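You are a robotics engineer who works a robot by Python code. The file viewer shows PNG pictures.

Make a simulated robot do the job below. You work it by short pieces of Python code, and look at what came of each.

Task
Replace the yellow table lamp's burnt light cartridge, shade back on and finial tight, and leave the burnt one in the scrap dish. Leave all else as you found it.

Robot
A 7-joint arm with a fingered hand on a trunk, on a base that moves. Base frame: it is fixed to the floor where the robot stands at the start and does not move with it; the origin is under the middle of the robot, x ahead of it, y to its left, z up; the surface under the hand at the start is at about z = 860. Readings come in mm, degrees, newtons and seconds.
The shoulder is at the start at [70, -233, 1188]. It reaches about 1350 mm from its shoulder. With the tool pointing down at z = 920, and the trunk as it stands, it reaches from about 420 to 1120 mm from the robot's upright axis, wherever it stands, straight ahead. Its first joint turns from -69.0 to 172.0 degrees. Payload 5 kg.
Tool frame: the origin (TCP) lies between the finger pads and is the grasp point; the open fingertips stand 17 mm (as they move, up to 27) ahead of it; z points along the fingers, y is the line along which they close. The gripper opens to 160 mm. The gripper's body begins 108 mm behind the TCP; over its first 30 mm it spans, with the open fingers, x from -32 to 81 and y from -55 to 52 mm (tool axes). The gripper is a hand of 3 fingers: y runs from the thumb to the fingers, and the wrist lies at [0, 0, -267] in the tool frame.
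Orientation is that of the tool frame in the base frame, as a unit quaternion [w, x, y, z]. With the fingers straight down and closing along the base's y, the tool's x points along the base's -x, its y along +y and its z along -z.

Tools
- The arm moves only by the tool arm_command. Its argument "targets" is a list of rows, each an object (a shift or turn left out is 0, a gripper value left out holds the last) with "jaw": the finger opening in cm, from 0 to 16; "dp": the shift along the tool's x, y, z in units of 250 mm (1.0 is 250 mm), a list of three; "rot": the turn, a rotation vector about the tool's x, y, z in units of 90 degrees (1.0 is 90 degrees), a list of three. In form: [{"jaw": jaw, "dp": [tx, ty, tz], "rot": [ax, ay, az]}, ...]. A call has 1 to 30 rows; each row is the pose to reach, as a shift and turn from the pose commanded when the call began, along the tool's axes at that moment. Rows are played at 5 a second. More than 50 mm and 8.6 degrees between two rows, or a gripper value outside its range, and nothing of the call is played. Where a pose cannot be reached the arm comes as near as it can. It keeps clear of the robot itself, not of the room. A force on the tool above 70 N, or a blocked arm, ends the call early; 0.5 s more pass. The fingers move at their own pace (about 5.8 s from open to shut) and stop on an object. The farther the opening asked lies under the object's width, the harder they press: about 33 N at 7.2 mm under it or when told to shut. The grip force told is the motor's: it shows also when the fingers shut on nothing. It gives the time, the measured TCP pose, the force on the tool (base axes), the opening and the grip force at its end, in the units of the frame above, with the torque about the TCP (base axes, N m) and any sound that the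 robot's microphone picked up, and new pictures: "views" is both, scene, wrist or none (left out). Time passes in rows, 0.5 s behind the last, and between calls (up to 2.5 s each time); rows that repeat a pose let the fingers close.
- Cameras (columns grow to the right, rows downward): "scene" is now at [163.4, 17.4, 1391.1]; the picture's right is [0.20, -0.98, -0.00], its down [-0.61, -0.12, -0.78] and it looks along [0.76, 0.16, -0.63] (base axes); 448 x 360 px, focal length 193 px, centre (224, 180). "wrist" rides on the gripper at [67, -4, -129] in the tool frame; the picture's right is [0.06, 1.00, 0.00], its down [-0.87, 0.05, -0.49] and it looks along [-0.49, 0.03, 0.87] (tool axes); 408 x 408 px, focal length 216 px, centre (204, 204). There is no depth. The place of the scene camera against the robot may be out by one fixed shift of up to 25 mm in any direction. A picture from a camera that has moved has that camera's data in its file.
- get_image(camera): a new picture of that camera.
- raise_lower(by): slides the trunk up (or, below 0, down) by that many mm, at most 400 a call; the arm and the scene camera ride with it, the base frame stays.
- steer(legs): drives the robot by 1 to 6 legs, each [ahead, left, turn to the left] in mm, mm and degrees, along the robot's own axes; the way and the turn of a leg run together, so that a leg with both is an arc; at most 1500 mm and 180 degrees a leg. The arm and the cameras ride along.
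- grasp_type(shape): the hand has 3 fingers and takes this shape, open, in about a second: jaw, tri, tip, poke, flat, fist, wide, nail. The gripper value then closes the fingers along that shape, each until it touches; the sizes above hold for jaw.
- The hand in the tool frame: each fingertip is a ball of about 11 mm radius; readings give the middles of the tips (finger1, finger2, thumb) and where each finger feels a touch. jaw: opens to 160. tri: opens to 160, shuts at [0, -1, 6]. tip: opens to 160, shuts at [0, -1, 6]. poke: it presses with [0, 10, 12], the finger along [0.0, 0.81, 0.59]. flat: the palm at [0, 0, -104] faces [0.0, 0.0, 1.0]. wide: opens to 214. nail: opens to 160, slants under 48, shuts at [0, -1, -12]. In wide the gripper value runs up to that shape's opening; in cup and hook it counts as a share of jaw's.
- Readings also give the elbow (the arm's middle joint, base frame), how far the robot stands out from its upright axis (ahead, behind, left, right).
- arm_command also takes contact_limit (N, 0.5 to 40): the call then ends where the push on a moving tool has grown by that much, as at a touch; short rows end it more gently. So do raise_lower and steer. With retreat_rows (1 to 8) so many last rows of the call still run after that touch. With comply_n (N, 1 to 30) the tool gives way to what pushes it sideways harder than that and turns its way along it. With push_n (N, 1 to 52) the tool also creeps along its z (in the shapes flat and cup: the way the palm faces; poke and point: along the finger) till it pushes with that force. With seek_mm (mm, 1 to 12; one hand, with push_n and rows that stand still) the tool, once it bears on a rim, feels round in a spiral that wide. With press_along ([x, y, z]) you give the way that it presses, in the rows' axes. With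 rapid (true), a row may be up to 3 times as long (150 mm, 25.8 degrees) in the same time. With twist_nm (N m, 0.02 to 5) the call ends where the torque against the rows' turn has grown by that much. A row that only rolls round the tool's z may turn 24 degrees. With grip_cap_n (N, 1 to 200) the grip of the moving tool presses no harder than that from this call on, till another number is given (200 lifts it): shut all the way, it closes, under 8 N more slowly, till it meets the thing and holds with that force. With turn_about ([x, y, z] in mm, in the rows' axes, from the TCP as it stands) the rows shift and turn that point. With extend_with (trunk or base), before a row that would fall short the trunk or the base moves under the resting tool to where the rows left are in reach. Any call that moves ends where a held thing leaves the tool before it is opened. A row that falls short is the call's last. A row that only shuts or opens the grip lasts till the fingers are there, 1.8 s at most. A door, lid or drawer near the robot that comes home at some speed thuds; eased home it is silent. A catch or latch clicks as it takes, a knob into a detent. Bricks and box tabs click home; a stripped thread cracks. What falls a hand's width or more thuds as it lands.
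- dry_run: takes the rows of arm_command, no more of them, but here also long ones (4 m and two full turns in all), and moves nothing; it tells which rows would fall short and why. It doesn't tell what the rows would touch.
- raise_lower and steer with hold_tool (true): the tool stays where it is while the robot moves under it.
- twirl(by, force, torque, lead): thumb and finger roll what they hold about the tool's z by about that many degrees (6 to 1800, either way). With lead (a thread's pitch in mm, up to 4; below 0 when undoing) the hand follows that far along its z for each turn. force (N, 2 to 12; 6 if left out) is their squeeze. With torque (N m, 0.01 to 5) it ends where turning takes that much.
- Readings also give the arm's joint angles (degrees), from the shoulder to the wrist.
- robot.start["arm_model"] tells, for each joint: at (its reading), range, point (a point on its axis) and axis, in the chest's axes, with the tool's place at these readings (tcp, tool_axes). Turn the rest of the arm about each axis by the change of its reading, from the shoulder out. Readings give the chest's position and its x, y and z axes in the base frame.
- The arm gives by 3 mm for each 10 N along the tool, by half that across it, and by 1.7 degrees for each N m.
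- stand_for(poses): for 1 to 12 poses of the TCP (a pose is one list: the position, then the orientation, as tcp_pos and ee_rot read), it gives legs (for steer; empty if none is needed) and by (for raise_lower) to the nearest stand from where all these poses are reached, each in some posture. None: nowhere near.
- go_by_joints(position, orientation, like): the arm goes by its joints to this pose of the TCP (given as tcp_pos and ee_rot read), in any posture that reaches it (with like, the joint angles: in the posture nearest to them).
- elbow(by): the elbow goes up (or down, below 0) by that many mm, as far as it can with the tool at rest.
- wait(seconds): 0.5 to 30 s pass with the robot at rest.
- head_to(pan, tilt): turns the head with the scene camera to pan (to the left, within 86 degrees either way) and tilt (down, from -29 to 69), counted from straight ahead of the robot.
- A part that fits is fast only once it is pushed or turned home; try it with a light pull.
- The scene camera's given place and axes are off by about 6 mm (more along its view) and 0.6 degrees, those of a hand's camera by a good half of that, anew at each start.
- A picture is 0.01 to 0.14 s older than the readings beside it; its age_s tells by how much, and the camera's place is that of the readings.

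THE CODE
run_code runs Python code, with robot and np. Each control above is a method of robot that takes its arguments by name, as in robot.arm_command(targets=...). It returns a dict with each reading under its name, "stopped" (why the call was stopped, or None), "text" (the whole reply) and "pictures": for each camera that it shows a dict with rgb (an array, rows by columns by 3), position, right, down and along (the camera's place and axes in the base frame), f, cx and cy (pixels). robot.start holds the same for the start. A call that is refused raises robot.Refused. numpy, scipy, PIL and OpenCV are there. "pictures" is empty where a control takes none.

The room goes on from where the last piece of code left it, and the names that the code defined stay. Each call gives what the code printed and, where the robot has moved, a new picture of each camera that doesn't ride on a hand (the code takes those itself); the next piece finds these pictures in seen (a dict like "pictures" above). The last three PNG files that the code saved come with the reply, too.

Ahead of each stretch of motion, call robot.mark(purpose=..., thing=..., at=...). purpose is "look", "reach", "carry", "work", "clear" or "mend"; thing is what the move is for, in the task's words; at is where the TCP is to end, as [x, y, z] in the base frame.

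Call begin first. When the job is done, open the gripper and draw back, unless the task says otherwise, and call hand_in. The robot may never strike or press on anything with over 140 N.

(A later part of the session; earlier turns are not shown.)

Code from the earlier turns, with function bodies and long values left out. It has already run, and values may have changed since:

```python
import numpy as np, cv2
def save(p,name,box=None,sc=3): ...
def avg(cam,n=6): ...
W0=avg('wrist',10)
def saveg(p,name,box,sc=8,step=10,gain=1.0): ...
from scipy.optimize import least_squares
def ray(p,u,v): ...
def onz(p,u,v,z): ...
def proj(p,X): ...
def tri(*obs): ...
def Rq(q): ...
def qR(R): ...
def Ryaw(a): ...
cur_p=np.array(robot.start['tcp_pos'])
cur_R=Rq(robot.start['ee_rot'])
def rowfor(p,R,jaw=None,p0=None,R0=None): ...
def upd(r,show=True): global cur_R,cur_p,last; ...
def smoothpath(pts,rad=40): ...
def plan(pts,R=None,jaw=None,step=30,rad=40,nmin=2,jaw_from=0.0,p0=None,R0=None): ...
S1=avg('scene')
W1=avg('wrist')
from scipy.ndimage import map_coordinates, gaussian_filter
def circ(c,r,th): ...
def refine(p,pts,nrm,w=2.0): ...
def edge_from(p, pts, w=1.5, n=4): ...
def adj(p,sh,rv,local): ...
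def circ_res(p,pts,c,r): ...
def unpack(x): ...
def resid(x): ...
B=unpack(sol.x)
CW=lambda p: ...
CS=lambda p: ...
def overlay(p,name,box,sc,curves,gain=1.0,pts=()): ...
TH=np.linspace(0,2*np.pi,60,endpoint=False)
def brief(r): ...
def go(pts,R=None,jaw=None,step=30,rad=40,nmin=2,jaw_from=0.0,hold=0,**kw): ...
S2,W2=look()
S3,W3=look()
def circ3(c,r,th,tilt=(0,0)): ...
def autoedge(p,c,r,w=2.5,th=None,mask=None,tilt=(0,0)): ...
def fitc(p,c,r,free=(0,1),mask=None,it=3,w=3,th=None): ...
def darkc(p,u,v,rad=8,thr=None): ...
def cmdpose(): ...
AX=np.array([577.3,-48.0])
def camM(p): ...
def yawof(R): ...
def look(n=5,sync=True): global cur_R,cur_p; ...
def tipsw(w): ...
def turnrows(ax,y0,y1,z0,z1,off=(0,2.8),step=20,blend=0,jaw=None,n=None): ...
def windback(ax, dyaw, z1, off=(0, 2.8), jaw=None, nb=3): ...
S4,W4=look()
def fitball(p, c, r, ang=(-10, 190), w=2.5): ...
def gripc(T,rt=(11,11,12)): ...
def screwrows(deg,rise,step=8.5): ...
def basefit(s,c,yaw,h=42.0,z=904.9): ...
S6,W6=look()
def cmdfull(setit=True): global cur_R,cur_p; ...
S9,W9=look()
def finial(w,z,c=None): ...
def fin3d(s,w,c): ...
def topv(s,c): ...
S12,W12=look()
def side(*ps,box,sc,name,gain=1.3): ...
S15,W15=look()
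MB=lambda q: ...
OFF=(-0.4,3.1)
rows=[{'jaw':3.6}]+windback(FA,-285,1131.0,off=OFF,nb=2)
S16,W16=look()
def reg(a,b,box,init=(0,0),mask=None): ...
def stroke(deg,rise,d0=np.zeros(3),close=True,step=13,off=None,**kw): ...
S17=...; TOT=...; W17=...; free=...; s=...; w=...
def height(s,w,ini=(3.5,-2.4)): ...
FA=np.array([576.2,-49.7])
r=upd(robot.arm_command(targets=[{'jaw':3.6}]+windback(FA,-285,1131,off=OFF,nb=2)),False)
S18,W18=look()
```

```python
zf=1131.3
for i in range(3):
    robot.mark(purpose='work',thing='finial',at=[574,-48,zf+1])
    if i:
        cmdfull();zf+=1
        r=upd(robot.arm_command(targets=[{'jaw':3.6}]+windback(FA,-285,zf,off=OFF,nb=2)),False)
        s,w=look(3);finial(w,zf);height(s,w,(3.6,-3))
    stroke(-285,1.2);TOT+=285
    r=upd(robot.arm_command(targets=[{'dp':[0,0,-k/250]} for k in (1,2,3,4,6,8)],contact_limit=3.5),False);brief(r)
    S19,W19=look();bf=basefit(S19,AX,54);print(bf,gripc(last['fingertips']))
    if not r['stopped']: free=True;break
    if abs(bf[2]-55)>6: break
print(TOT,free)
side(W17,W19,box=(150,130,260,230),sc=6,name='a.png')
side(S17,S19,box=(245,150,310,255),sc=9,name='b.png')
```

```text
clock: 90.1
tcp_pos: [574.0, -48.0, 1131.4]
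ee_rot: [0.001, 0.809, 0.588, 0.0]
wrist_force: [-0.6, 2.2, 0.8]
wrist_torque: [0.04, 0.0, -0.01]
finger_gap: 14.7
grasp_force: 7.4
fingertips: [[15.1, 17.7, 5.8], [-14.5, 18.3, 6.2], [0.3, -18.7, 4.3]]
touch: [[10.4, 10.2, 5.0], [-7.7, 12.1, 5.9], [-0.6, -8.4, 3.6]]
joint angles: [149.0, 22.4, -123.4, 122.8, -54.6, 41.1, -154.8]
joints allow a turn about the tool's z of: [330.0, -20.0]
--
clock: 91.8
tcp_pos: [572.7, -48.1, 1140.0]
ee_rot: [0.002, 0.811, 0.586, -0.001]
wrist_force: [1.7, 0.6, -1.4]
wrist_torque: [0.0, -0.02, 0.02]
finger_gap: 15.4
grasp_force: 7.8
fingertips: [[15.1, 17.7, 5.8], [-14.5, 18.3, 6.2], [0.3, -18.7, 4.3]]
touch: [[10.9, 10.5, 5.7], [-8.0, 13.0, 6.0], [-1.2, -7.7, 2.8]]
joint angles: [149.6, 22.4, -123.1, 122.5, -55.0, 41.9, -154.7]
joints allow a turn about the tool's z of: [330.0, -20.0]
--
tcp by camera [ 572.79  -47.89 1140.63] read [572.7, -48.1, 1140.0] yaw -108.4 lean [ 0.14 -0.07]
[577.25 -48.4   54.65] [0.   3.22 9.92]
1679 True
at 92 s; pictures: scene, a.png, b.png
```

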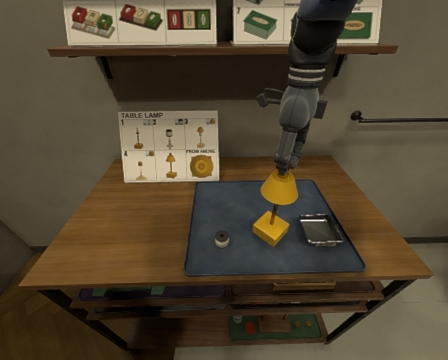

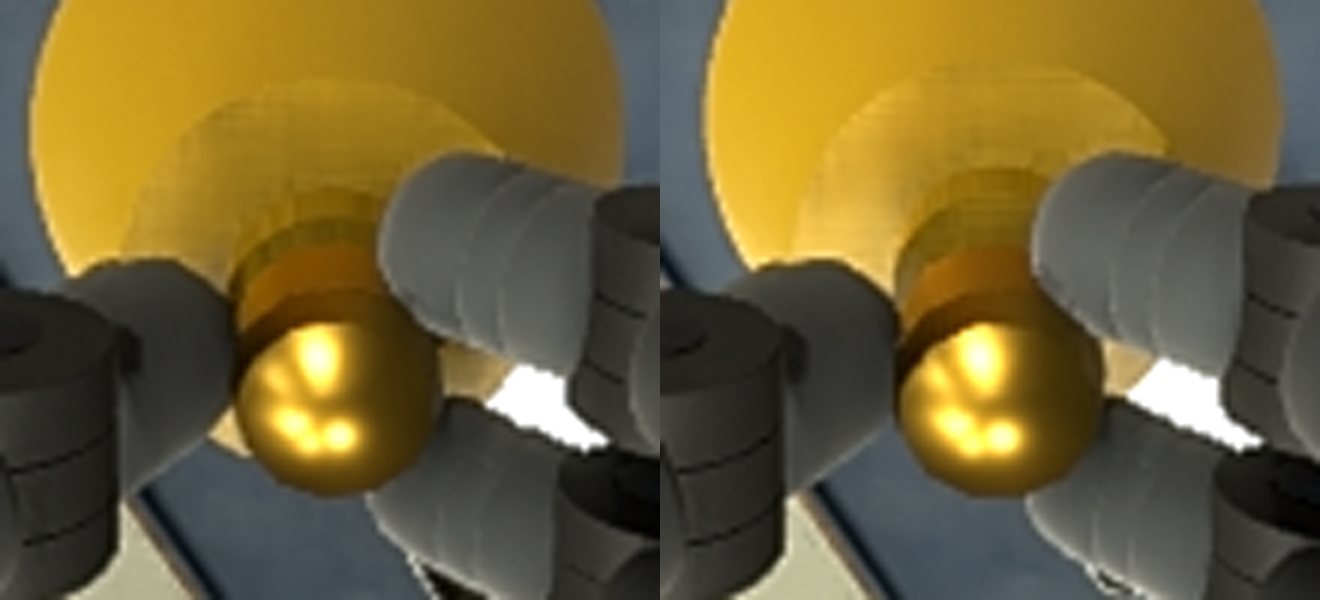

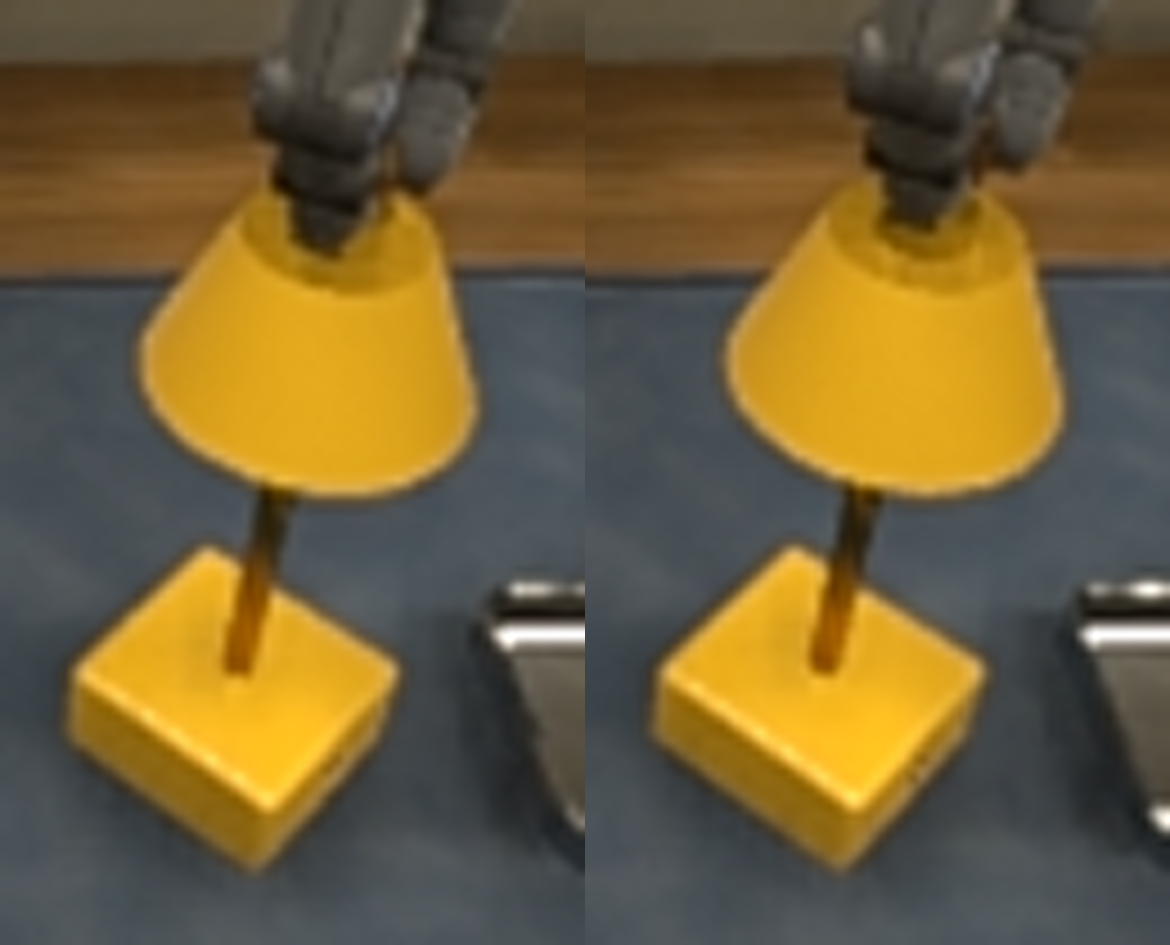

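```python
cmdfull()
FP=np.array([600,150.])
robot.mark(purpose='carry',thing='finial',at=[600,150,881])
p0=cur_p.copy()
rows=[rowfor(p0+[0,0,k],cur_R) for k in (3,7,12,19,28)]
sub=plan([p0+[0,0,55],[596,120,p0[2]+45],[*FP,1000],[*FP,905]],Ryaw(180),step=36,rad=70,p0=p0+[0,0,28],R0=cur_R)
off=cur_R.inv().apply([0,0,28])/250
for q in sub: q['dp']=(np.array(q['dp'])+off).tolist()
rows+=sub;print(len(rows));print(np.array([p0+cur_R.apply(np.array(q['dp'])*250) for q in rows]))
d=robot.dry_run(targets=rows);print(d['text'])
assert 'every row' in d['text']
r=upd(robot.arm_command(targets=rows),False);brief(r)
S20,W20=look()
save(W20,'a.png',None,2.5)
saveg(S20,'b.png',(170,155,310,255),8,gain=1.3)
```

```text
commanded [ 573.11  -48.38 1140.35] yaw -108.1 lean [ 0.25 -0.03] 7 res 0.4
22
[[ 573.11  -48.38 1143.35]
 [ 573.11  -48.38 1147.35]
 [ 573.11  -48.38 1152.35]
 [ 573.11  -48.38 1159.35]
 [ 573.11  -48.38 1168.35]
 [ 573.59  -44.79 1180.57]
 [ 575.72  -29.18 1188.72]
 [ 578.68   -7.36 1191.6 ]
 [ 582.16   18.22 1191.36]
 [ 586.03   46.66 1189.71]
 [ 590.15   76.97 1184.93]
 [ 593.97  105.15 1169.38]
 [ 596.53  124.06 1142.01]
 [ 597.64  132.33 1109.17]
 [ 598.36  137.7  1075.97]
 [ 599.    142.54 1043.67]
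 [ 599.47  146.04 1012.83]
 [ 599.77  148.3   984.16]
 [ 599.94  149.53  958.37]
 [ 600.    149.97  936.13]
 [ 600.    150.    918.12]
 [ 600.    150.    905.  ]]
every row is in reach
fingertips at the last pose, as now bent (base frame): [[615.0, 133.0, 899.0], [585.0, 132.0, 899.0], [600.0, 168.0, 901.0]]
clock: 96.7
tcp_pos: [600.1, 151.1, 904.5]
ee_rot: [0.002, 1.0, 0.002, -0.001]
wrist_force: [0.3, -0.5, -0.6]
wrist_torque: [0.0, 0.0, 0.01]
finger_gap: 15.9
grasp_force: 5.2
fingertips: [[15.1, 17.7, 5.8], [-14.5, 18.3, 6.2], [0.3, -18.7, 4.3]]
touch: [[9.9, 10.0, 5.9], [-7.7, 12.9, 6.3], [-1.6, -8.0, 3.4]]
joint angles: [122.0, 2.7, -116.6, 111.7, -55.9, 21.1, -72.3]
joints allow a turn about the tool's z of: [250.0, -110.0]
--
tcp by camera [600.61 151.57 905.08] read [600.1, 151.1, 904.5] yaw -179.8 lean [-0.13 -0.27]
at 97 s; pictures: scene, a.png, b.png
```

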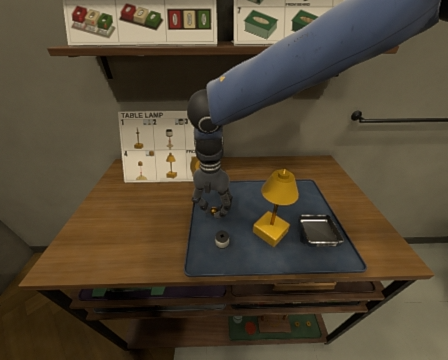

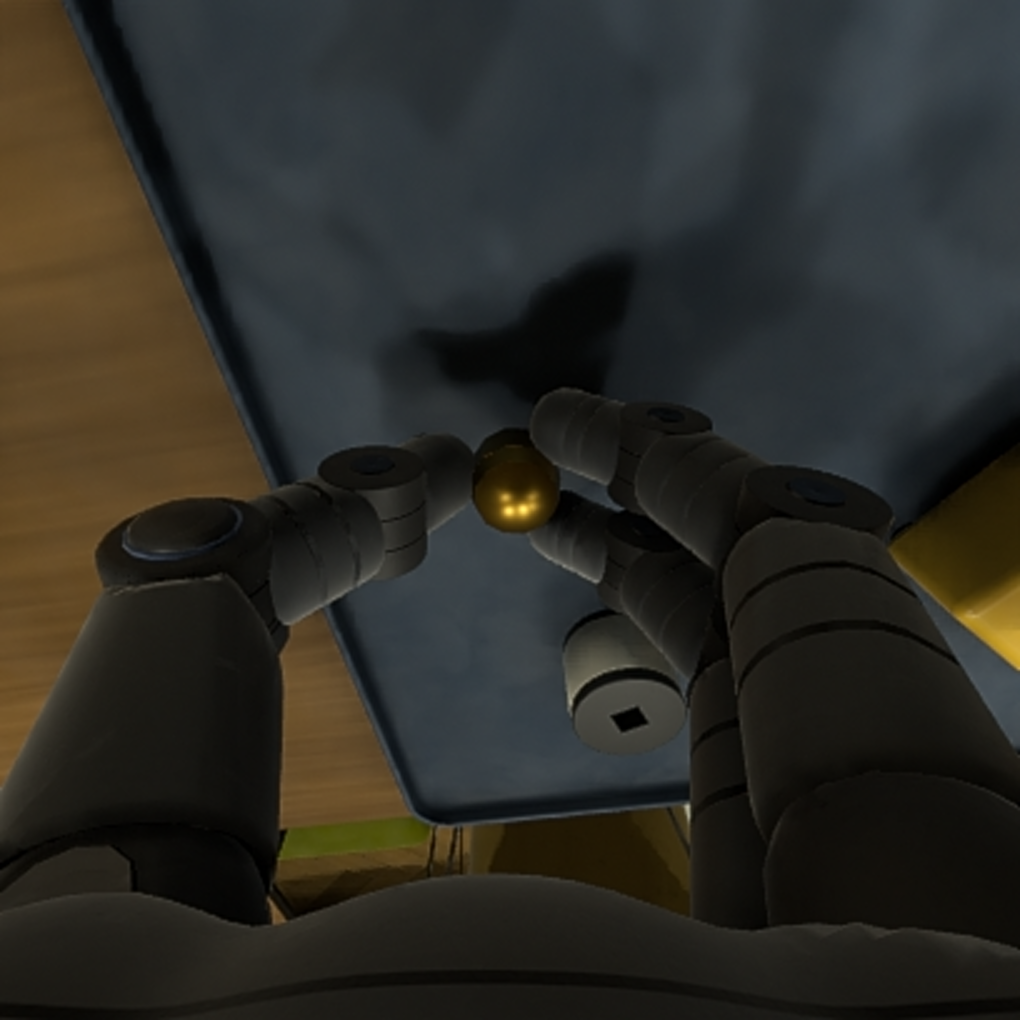

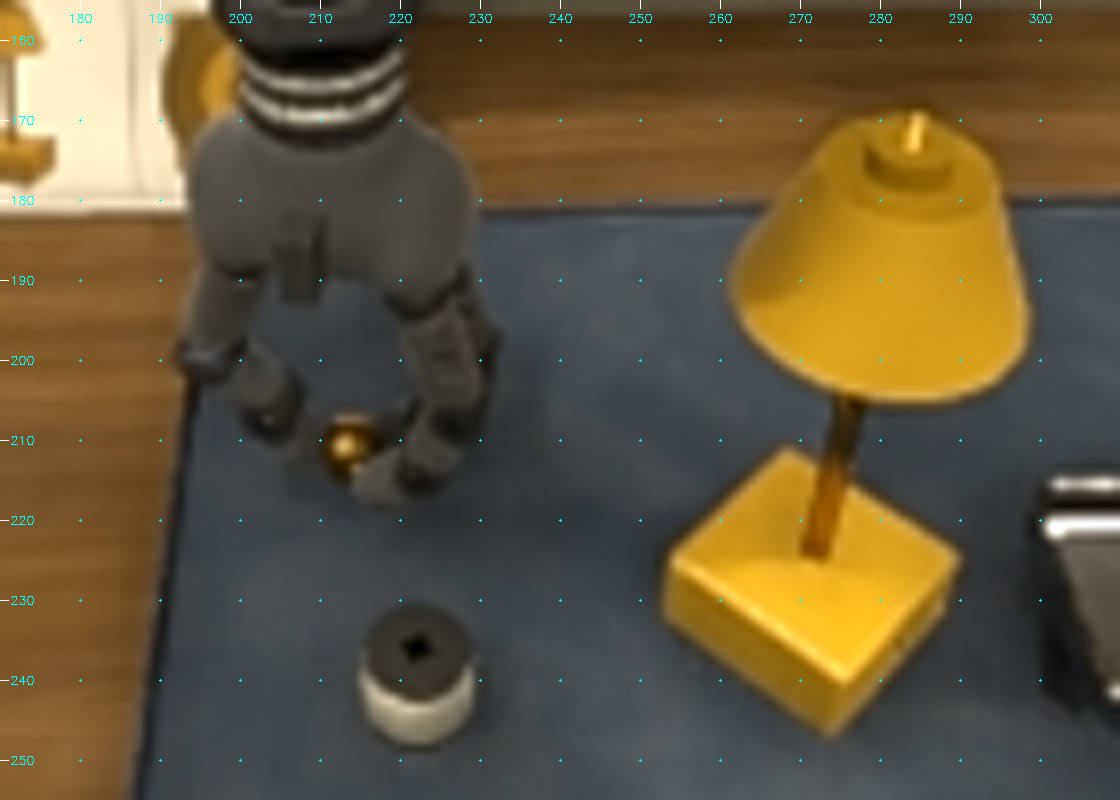

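```python
w=CW(W20)
o=[(CW(p),*darkc(p,*proj(CW(p),B['cart']),rad=rd)) for p,rd in ((W0,8),(W1,8),(W2,8),(W3,8),(W4,8),(W6,8),(W20,12))];print(tri(*o))
cmdfull()
def down(d,step=3,**kw):
    n=int(np.ceil(abs(d)/step));rows=[rowfor(cur_p-[0,0,d*k/n],cur_R) for k in range(1,n+1)]
    r=upd(robot.arm_command(targets=rows,**kw),False);brief(r);return r
down(33,3,contact_limit=3)
S21,W21=look()
side(W20,W21,box=(150,130,260,230),sc=6,name='a.png',gain=2)
overlay(CW(W20),'b.png',(210,230,290,315),12,[circ([507.1,102.2,z],r,TH) for z,r in((899.5,20),(896,20),(865,21))],2)
```

```text
(array([506.97, 100.82, 902.72]), [0.9, 0.4, 0.4, 1.1, 0.4, 2.0, 0.6])
commanded [599.66 150.15 904.99] yaw 179.9 lean [-0.02 -0.08] 7 res 0.6
clock: 99.1
tcp_pos: [598.4, 151.1, 882.1]
ee_rot: [0.001, 1.0, 0.002, -0.001]
wrist_force: [0.0, 0.3, -0.5]
wrist_torque: [0.0, -0.02, 0.03]
finger_gap: 16.7
grasp_force: 6.3
fingertips: [[15.1, 17.7, 5.8], [-14.5, 18.3, 6.2], [0.3, -18.7, 4.3]]
touch: [[9.9, 10.7, 6.3], [-8.1, 12.5, 4.6], [-1.1, -9.0, 3.5]]
joint angles: [120.3, 2.4, -117.4, 111.8, -55.5, 19.1, -72.3]
joints allow a turn about the tool's z of: [250.0, -110.0]
stopped in row 10: the force on the tool changed by as much as was asked; the commanded pose now lies on the row's line, as far along as the tool got
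--
tcp by camera [599.59 150.55 880.58] read [598.4, 151.1, 882.1] yaw -179.8 lean [-0.15 -0.17]
at 99 s; pictures: scene, a.png, b.png
```

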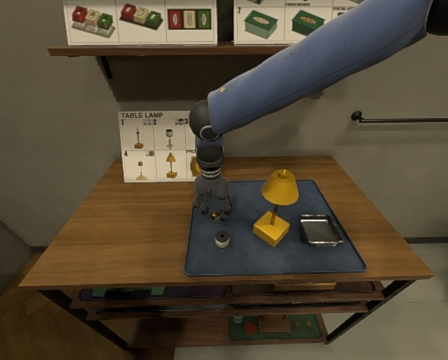

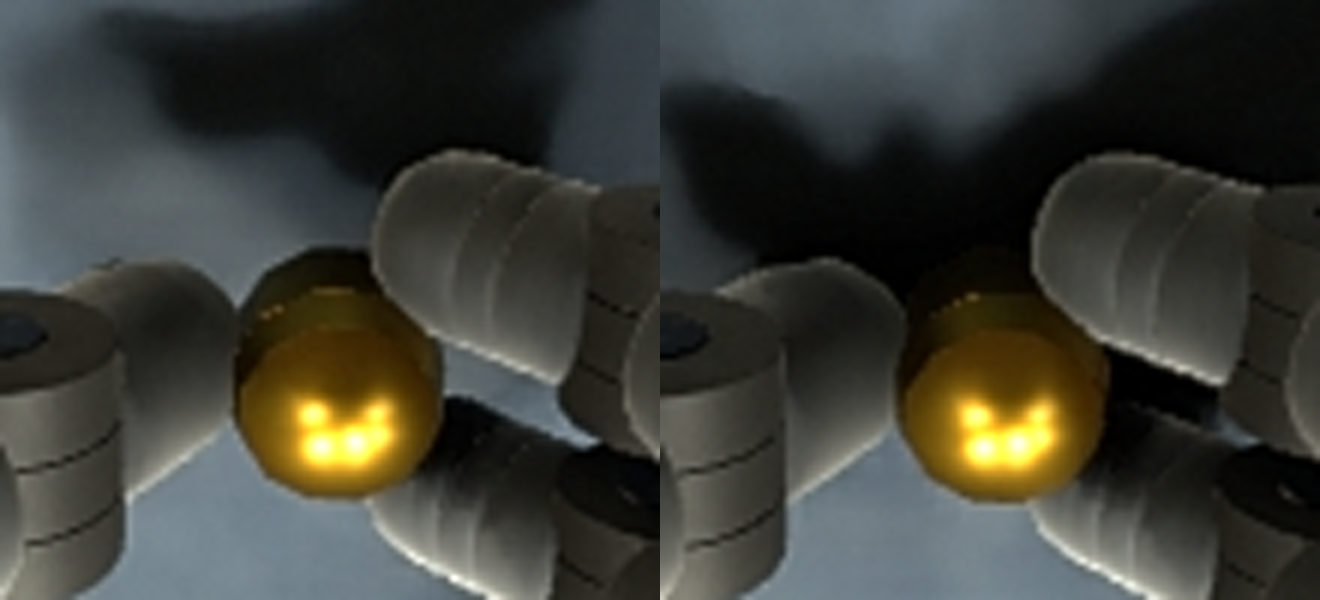

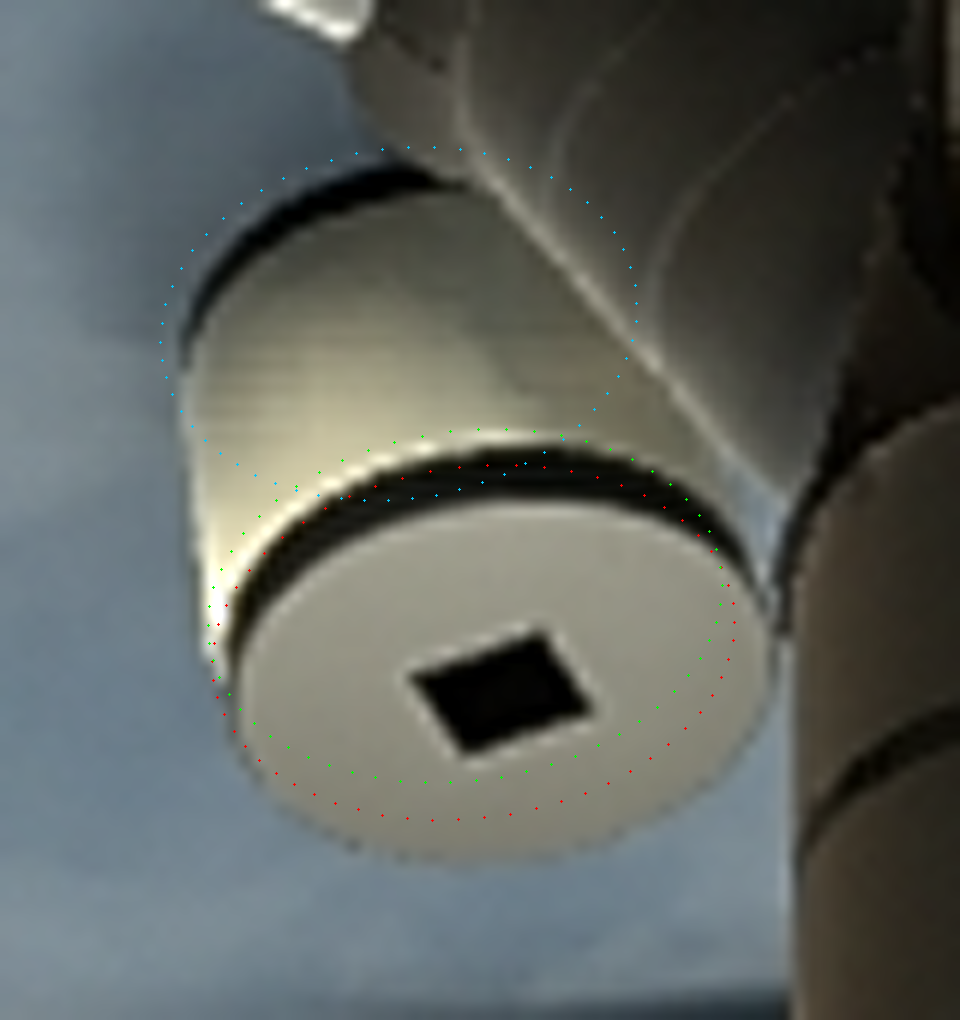

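```python
cmdfull();FIN_TCP=cur_p.copy()
robot.mark(purpose='clear',thing='finial',at=[600,150,915])
r=upd(robot.arm_command(targets=[{'jaw':3.8}]+[rowfor(cur_p+[0,0,k],cur_R) for k in (8,24,40)]),False);brief(r)
S22,W22=look(sync=False)
Xf=finial(W22,880.5,[600,147,880])
side(W21,W22,box=(150,130,260,230),sc=6,name='c.png',gain=2)
cmdfull()
robot.mark(purpose='reach',thing='shade',at=[576.5,-47.5,1097])
go([[598,150,1175],[576.5,-47.5,1180],[576.5,-47.5,1145]],Ryaw(180),jaw=8.8,step=40,rad=75)
S23,W23=look()
saveg(W23,'a.png',(140,100,270,230),8)
saveg(S23,'b.png',(250,140,320,215),13,gain=1.3)
```

```text
commanded [599.62 150.05 881.42] yaw 180.0 lean [ 0.09 -0.08] 7 res 0.4
clock: 101.2
tcp_pos: [600.7, 151.1, 920.8]
ee_rot: [0.001, 1.0, 0.002, 0.0]
wrist_force: [0.0, -0.4, 0.4]
wrist_torque: [0.05, -0.02, 0.0]
finger_gap: 38.1
grasp_force: 0.0
fingertips: [[14.9, 29.2, 5.5], [-15.0, 28.5, 6.8], [0.0, -31.5, 4.4]]
joint angles: [122.7, 3.3, -115.5, 111.8, -56.8, 22.2, -72.7]
joints allow a turn about the tool's z of: [250.0, -110.0]
--
tcp by camera [601.04 151.22 920.61] read [600.7, 151.1, 920.8] yaw -179.8 lean [-0.26 -0.15]
finial [204.91 172.53] [601.37 148.19 880.5 ] r 11.5 40 in tool [ 0.51  2.92 40.12]
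commanded [600.23 149.64 921.22] yaw -179.9 lean [ 0.08 -0.07] 7 res 0.5
clock: 104.6
tcp_pos: [576.2, -47.2, 1145.7]
ee_rot: [-0.001, 1.0, 0.001, -0.001]
wrist_force: [-0.7, 0.0, -0.1]
wrist_torque: [0.0, -0.01, 0.03]
finger_gap: 88.9
grasp_force: 0.0
fingertips: [[14.4, 53.8, 7.0], [-14.4, 54.2, 7.6], [0.1, -56.1, 5.1]]
joint angles: [142.4, 25.7, -113.4, 121.3, -66.3, 40.3, -85.9]
joints allow a turn about the tool's z of: [260.0, -90.0]
--
tcp by camera [ 576.24  -47.63 1145.23] read [576.2, -47.2, 1145.7] yaw -179.8 lean [-0.04  0.2 ]
at 105 s; pictures: scene, c.png, a.png, b.png
```

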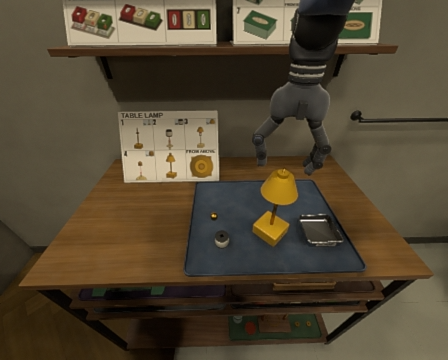

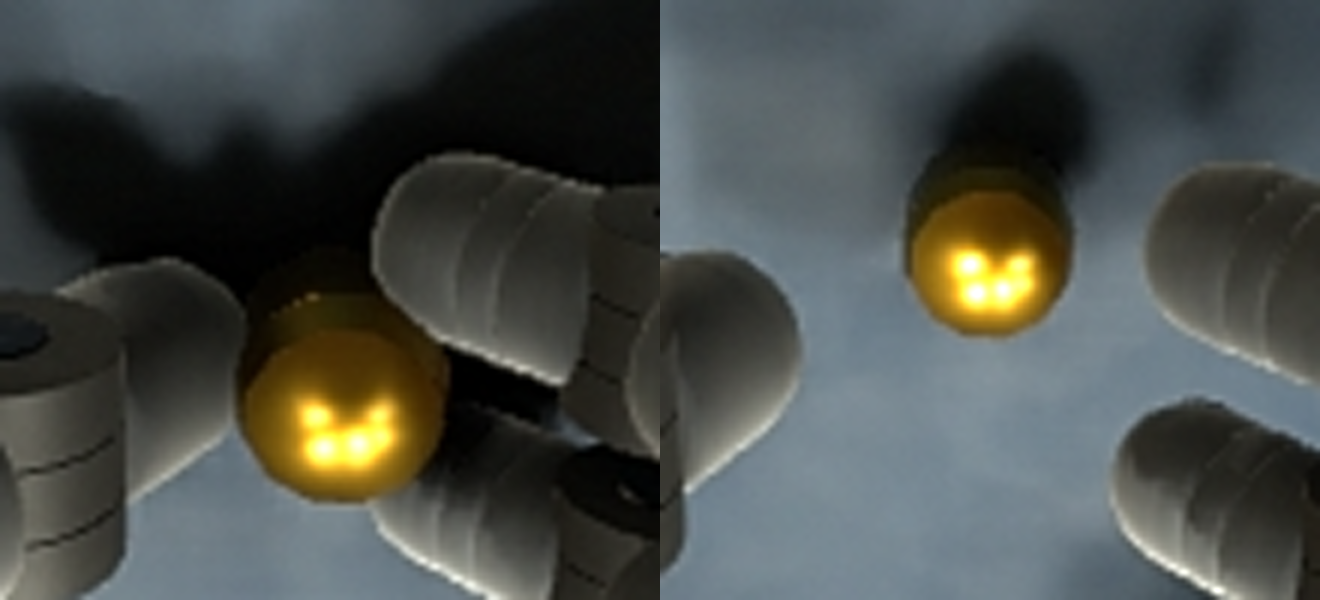

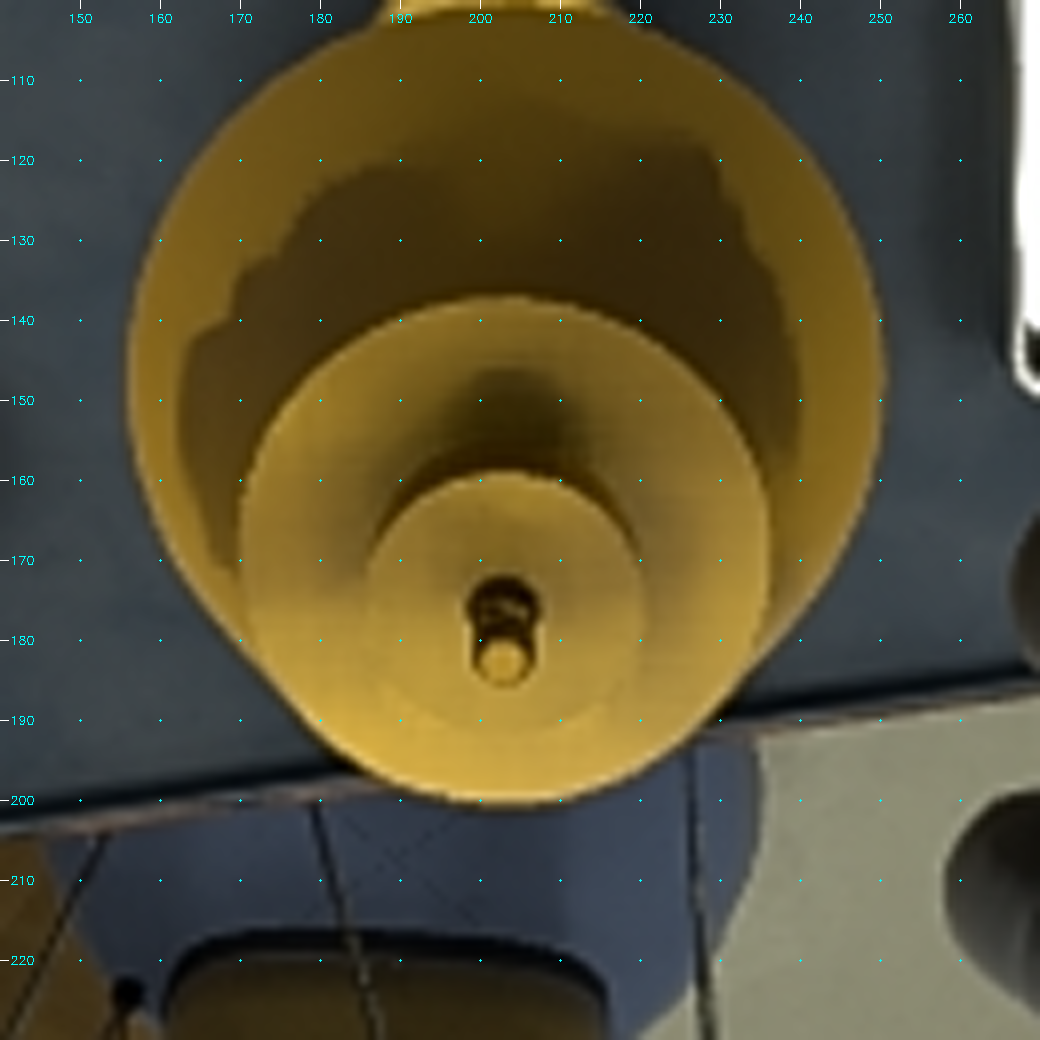

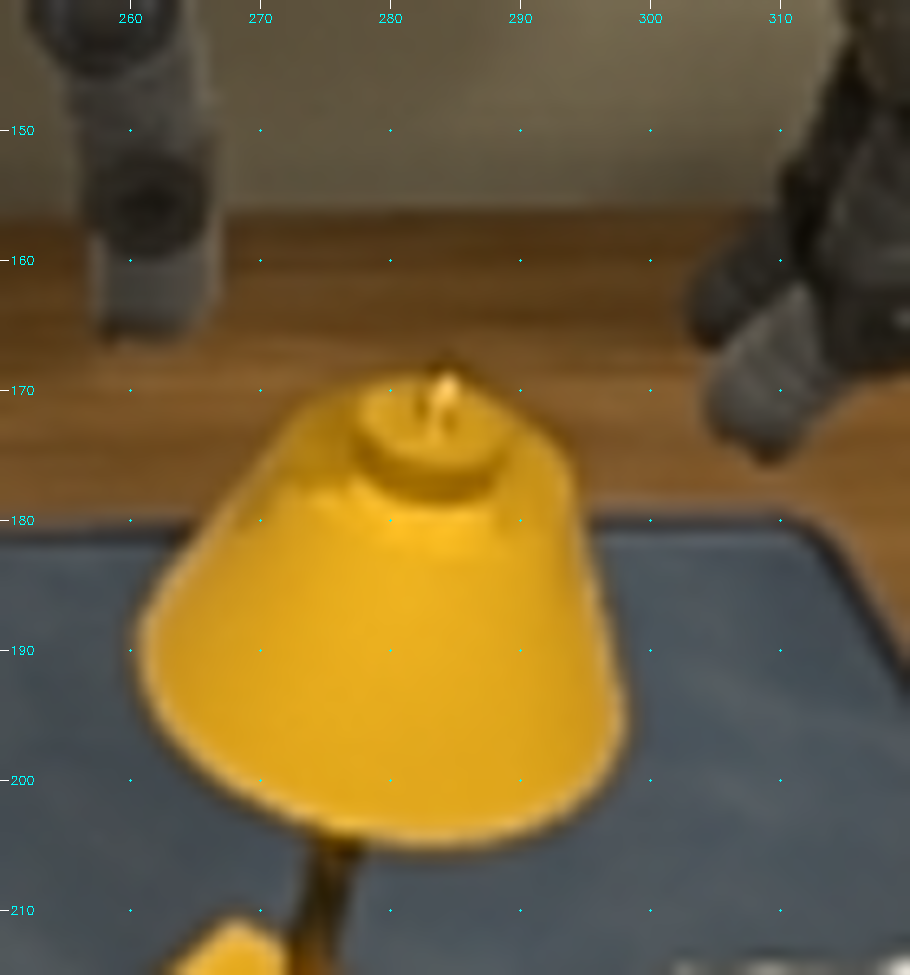

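```python
w=CW(W23);AX=np.array([576.5,-48.7])
top=fitc(w,[*AX,1102],28.2,(0,1,2))[0];bot=fitc(w,[*AX,1047.4],50.3,(0,1,2),lambda q:q[:,1]<172)[0]
hub=fitc(w,[*top[:2],1110],14,(2,3),lambda q:q[:,1]<176,w=2)[0]
print(top,bot,hub)
print('stud',tri((w,202.8,182.6),(CS(S23),284.4,169.2)),onz(w,202.8,182.6,1122))
cmdfull()
AX=(top[:2]+bot[:2])/2
T=np.r_[AX+[0,1.3],1096]
robot.mark(purpose='reach',thing='shade',at=T.tolist())
rows=plan([T],Ryaw(180),jaw=7.8,step=18)
rows+=[dict(rows[-1],jaw=5.5)]*3
r=upd(robot.arm_command(targets=rows,grip_cap_n=6),False);brief(r)
S24,W24=look();print(gripc(last['fingertips']))
saveg(W24,'a.png',(100,100,310,270),5)
saveg(S24,'b.png',(245,140,325,215),12,gain=1.3)
```

```text
[ 577.05  -48.85 1103.23   28.2 ] [ 577.08  -48.85 1048.14   50.3 ] [ 577.05  -48.85 1113.03   13.88]
stud (array([ 576.17,  -48.87, 1124.71]), [0.1, 0.1]) [ 574.98  -48.79 1122.  ]
commanded [ 576.53  -47.46 1145.46] yaw -180.0 lean [-0.    0.12] 7 res 0.4
clock: 107.3
tcp_pos: [577.1, -45.3, 1096.1]
ee_rot: [-0.001, 1.0, 0.001, 0.0]
wrist_force: [0.3, 0.9, 0.5]
mean force: [0.08, 0.08, 0.2]
wrist_torque: [-0.01, 0.01, -0.02]
finger_gap: 59.1
grasp_force: 5.6
fingertips: [[14.7, 40.4, 6.1], [-15.5, 41.9, 5.8], [0.5, -39.8, 4.7]]
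touch: [[11.1, 31.7, 9.0], [-14.1, 33.9, 9.1], [-1.2, -31.0, 7.7]]
joint angles: [139.1, 25.4, -114.7, 123.3, -64.0, 35.4, -83.7]
joints allow a turn about the tool's z of: [250.0, -90.0]
--
tcp by camera [ 577.99  -47.09 1096.25] read [577.1, -45.3, 1096.1] yaw -179.9 lean [-0.05  0.09]
[-2.32  2.58 30.47]
at 107 s; pictures: scene, a.png, b.png
```

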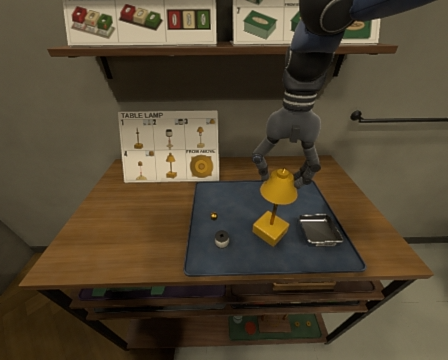

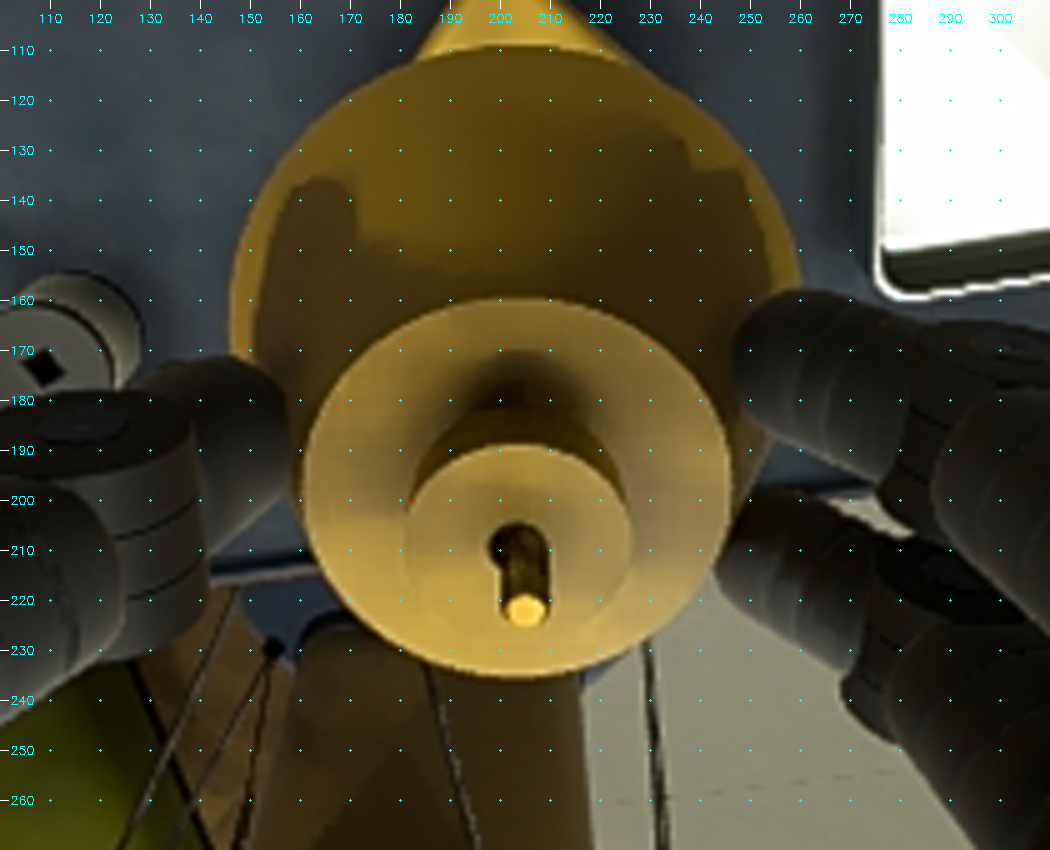

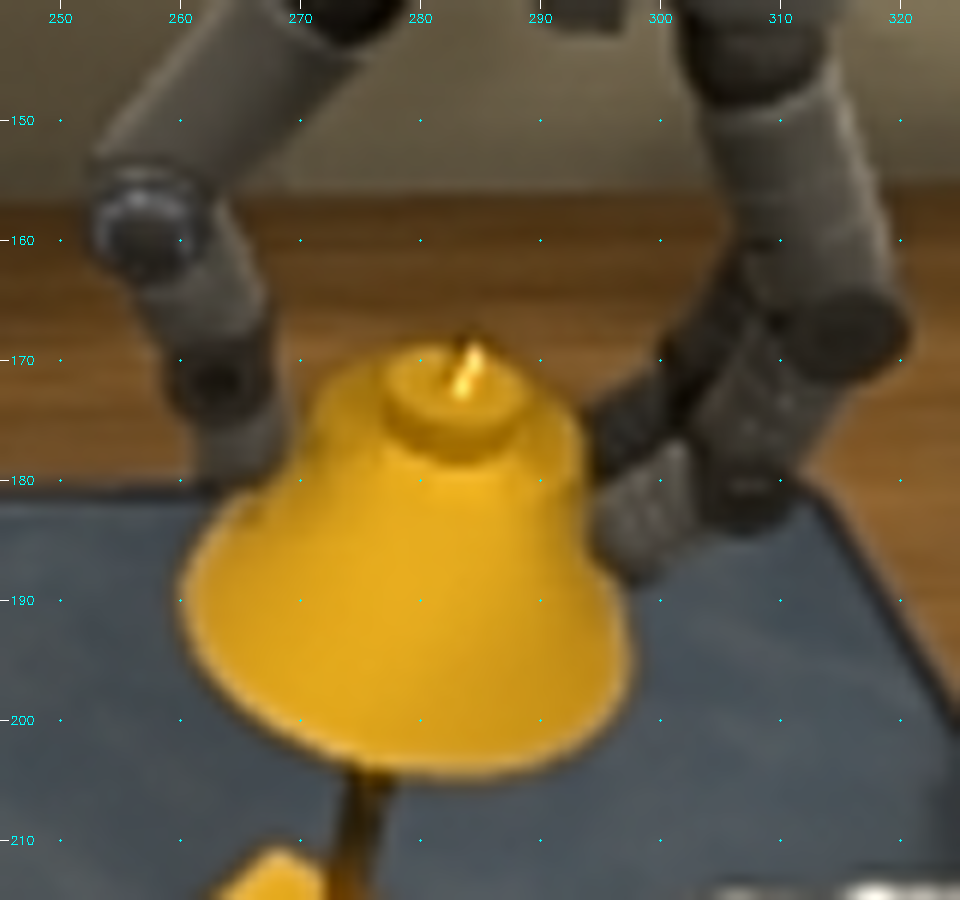

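```python
def shade_in_tool(w,guess=None,tiltfit=True):
    p=CW(w);g=np.array([0,1.3,-7.]) if guess is None else np.array(guess)
    c=w['tcp']+w['R'].apply(g)
    top=fitc(p,c,28.2,(0,1,2))[0];bot=fitc(p,top[:3]-[0,0,55],50.3,(0,1,2),lambda q:(q[:,1]<155)|((q[:,0]<200)&(q[:,1]<168)))[0]
    tt=w['R'].inv().apply(top[:3]-w['tcp']);bt=w['R'].inv().apply(bot[:3]-w['tcp'])
    print('shade top',top[:3],'bot',bot[:3],'in tool',tt,bt);return tt,bt
g,_=shade_in_tool(W24)
cmdfull();SH_TCP=cur_p.copy()
SP=np.array([695,95.])
robot.mark(purpose='carry',thing='shade',at=[695,95,913])
rows=[rowfor(cur_p+[0,-0.4,k],cur_R) for k in (2,5,9,14,19,24,29,34)]
r=upd(robot.arm_command(targets=rows,contact_limit=4),False);brief(r)
S25,W25=look();g,_=shade_in_tool(W25,g)
saveg(W25,'a.png',(100,100,310,270),5)
saveg(S25,'b.png',(235,130,335,255),8,gain=1.3)
```

```text
shade top [ 576.65  -48.76 1102.52] bot [ 576.31  -48.81 1046.82] in tool [-1.36  1.65 -6.27] [-1.64  1.8  49.43]
commanded [ 576.95  -47.24 1095.58] yaw 179.9 lean [-0.12  0.01] 7 res 0.4
clock: 109.0
tcp_pos: [575.9, -46.2, 1124.7]
ee_rot: [-0.001, 1.0, 0.001, 0.0]
wrist_force: [-0.6, -0.6, -0.5]
wrist_torque: [0.02, 0.0, 0.01]
finger_gap: 53.7
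grasp_force: 0.1
fingertips: [[15.0, 37.9, 6.1], [-14.3, 36.5, 7.0], [0.5, -39.8, 4.7]]
joint angles: [140.9, 25.8, -113.8, 122.2, -65.5, 38.2, -85.0]
joints allow a turn about the tool's z of: [260.0, -90.0]
stopped in row 8: the held thing left the tool; the commanded pose is now the measured one
--
tcp by camera [ 576.38  -46.95 1125.11] read [575.9, -46.2, 1124.7] yaw -179.7 lean [-0.02  0.16]
shade top [ 575.1   -48.16 1132.27] bot [ 576.03  -49.12 1048.32] in tool [-1.29  1.19 -7.17] [-0.33  2.39 76.78]
at 109 s; pictures: scene, a.png, b.png
```

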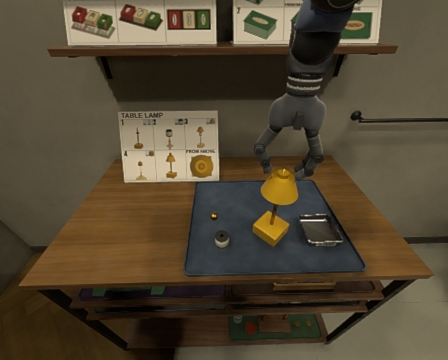

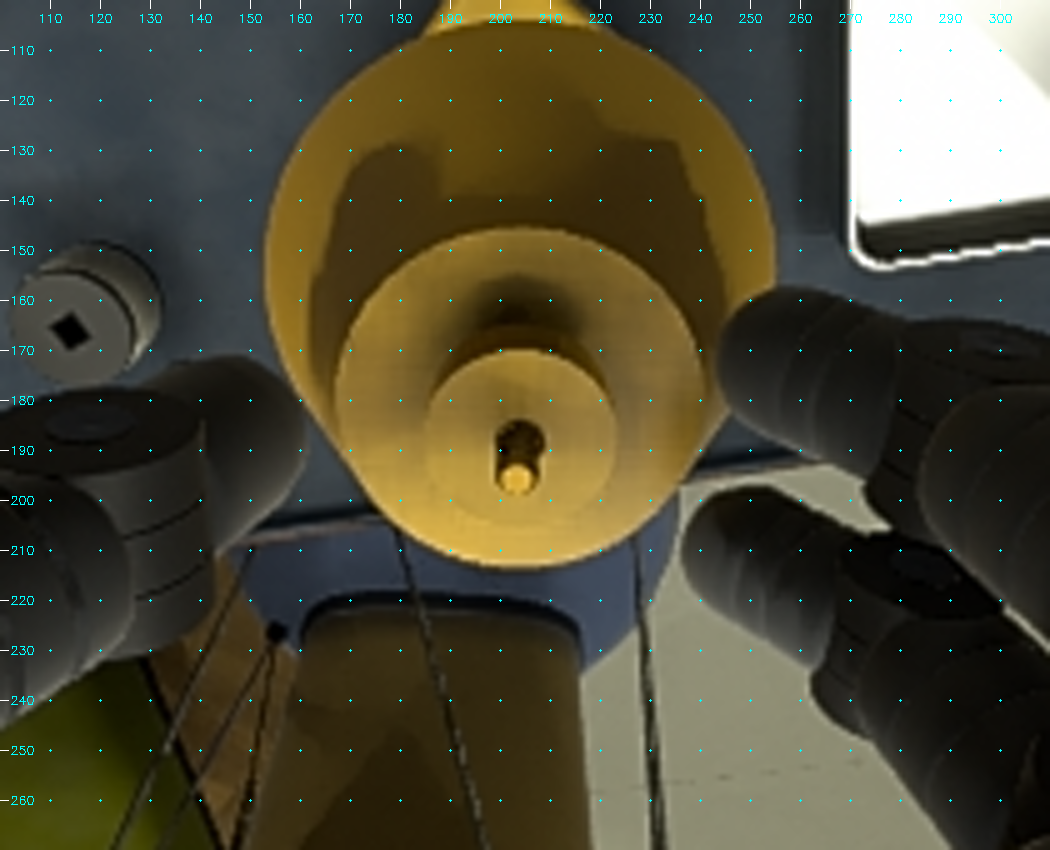

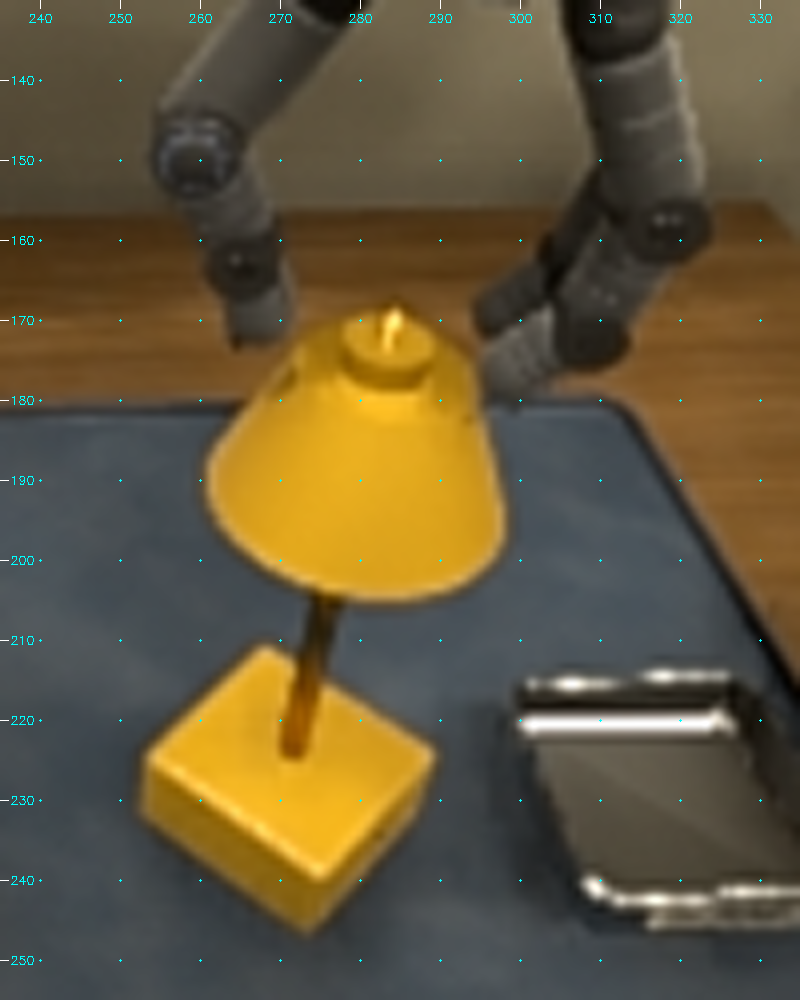

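```python
cmdfull()
T=np.array([576.2,-47.3,1089])
robot.mark(purpose='mend',thing='shade',at=T.tolist())
rows=[{'jaw':8.2}]+plan([T],Ryaw(180),step=18)
rows+=[dict(rows[-1],jaw=4.0)]*3
r=upd(robot.arm_command(targets=rows,grip_cap_n=12),False);brief(r)
S26,W26=look();print(gripc(last['fingertips']));g,_=shade_in_tool(W26,[0,1.5,-13.5])
cmdfull()
robot.mark(purpose='carry',thing='shade',at=[695,95,906])
rows=[rowfor(cur_p+[0,0,k],cur_R) for k in (2,4,7,10)]
r=upd(robot.arm_command(targets=rows,contact_limit=5),False);brief(r)
S27,W27=look();g,_=shade_in_tool(W27,g)
side(W26,W27,box=(130,100,280,260),sc=4,name='a.png',gain=1.5)
side(S26,S27,box=(245,150,315,255),sc=8,name='b.png')
```

```text
commanded [ 575.92  -47.8  1124.15] yaw -179.8 lean [0.03 0.13] 7 res 0.4
clock: 112.0
tcp_pos: [577.8, -47.9, 1090.8]
ee_rot: [-0.001, 1.0, 0.001, 0.0]
wrist_force: [-0.1, 0.6, 0.7]
mean force: [-0.65, -0.06, 0.28]
wrist_torque: [-0.03, -0.03, -0.02]
finger_gap: 62.7
grasp_force: 12.1
fingertips: [[14.6, 40.6, 5.7], [-14.3, 43.5, 7.3], [0.2, -43.0, 5.4]]
touch: [[12.6, 34.0, 9.6], [-14.1, 34.8, 9.3], [-0.8, -35.0, 7.8]]
joint angles: [138.1, 25.6, -114.2, 123.6, -64.5, 34.6, -83.6]
joints allow a turn about the tool's z of: [250.0, -90.0]
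--
tcp by camera [ 578.29  -46.74 1090.41] read [577.8, -47.9, 1090.8] yaw -179.8 lean [-0.01  0.06]
[-3.94  1.28 32.47]
shade top [ 576.62  -47.86 1103.16] bot [ 576.87  -47.36 1047.99] in tool [ -1.68   1.1  -12.75] [-1.42  0.66 42.41]
commanded [ 576.49  -47.2  1089.39] yaw -180.0 lean [-0.01 -0.11] 7 res 0.6
clock: 113.2
tcp_pos: [576.5, -47.1, 1100.4]
ee_rot: [-0.001, 1.0, 0.001, 0.0]
wrist_force: [0.7, -0.3, -1.4]
wrist_torque: [-0.02, -0.02, 0.0]
finger_gap: 62.3
grasp_force: 12.7
fingertips: [[14.2, 39.9, 6.8], [-14.3, 43.5, 7.3], [0.2, -43.0, 5.4]]
touch: [[11.3, 33.1, 8.9], [-13.8, 35.3, 8.6], [-1.2, -33.9, 7.8]]
joint angles: [138.8, 25.8, -113.8, 123.3, -65.0, 35.5, -83.9]
joints allow a turn about the tool's z of: [250.0, -90.0]
--
tcp by camera [ 576.66  -46.78 1100.87] read [576.5, -47.1, 1100.4] yaw -179.8 lean [0.02 0.14]
shade top [ 575.99  -48.05 1113.99] bot [ 573.94  -47.17 1057.07] in tool [ -0.66   1.24 -13.13] [-2.74  0.49 43.79]
at 113 s; pictures: scene, a.png, b.png
```

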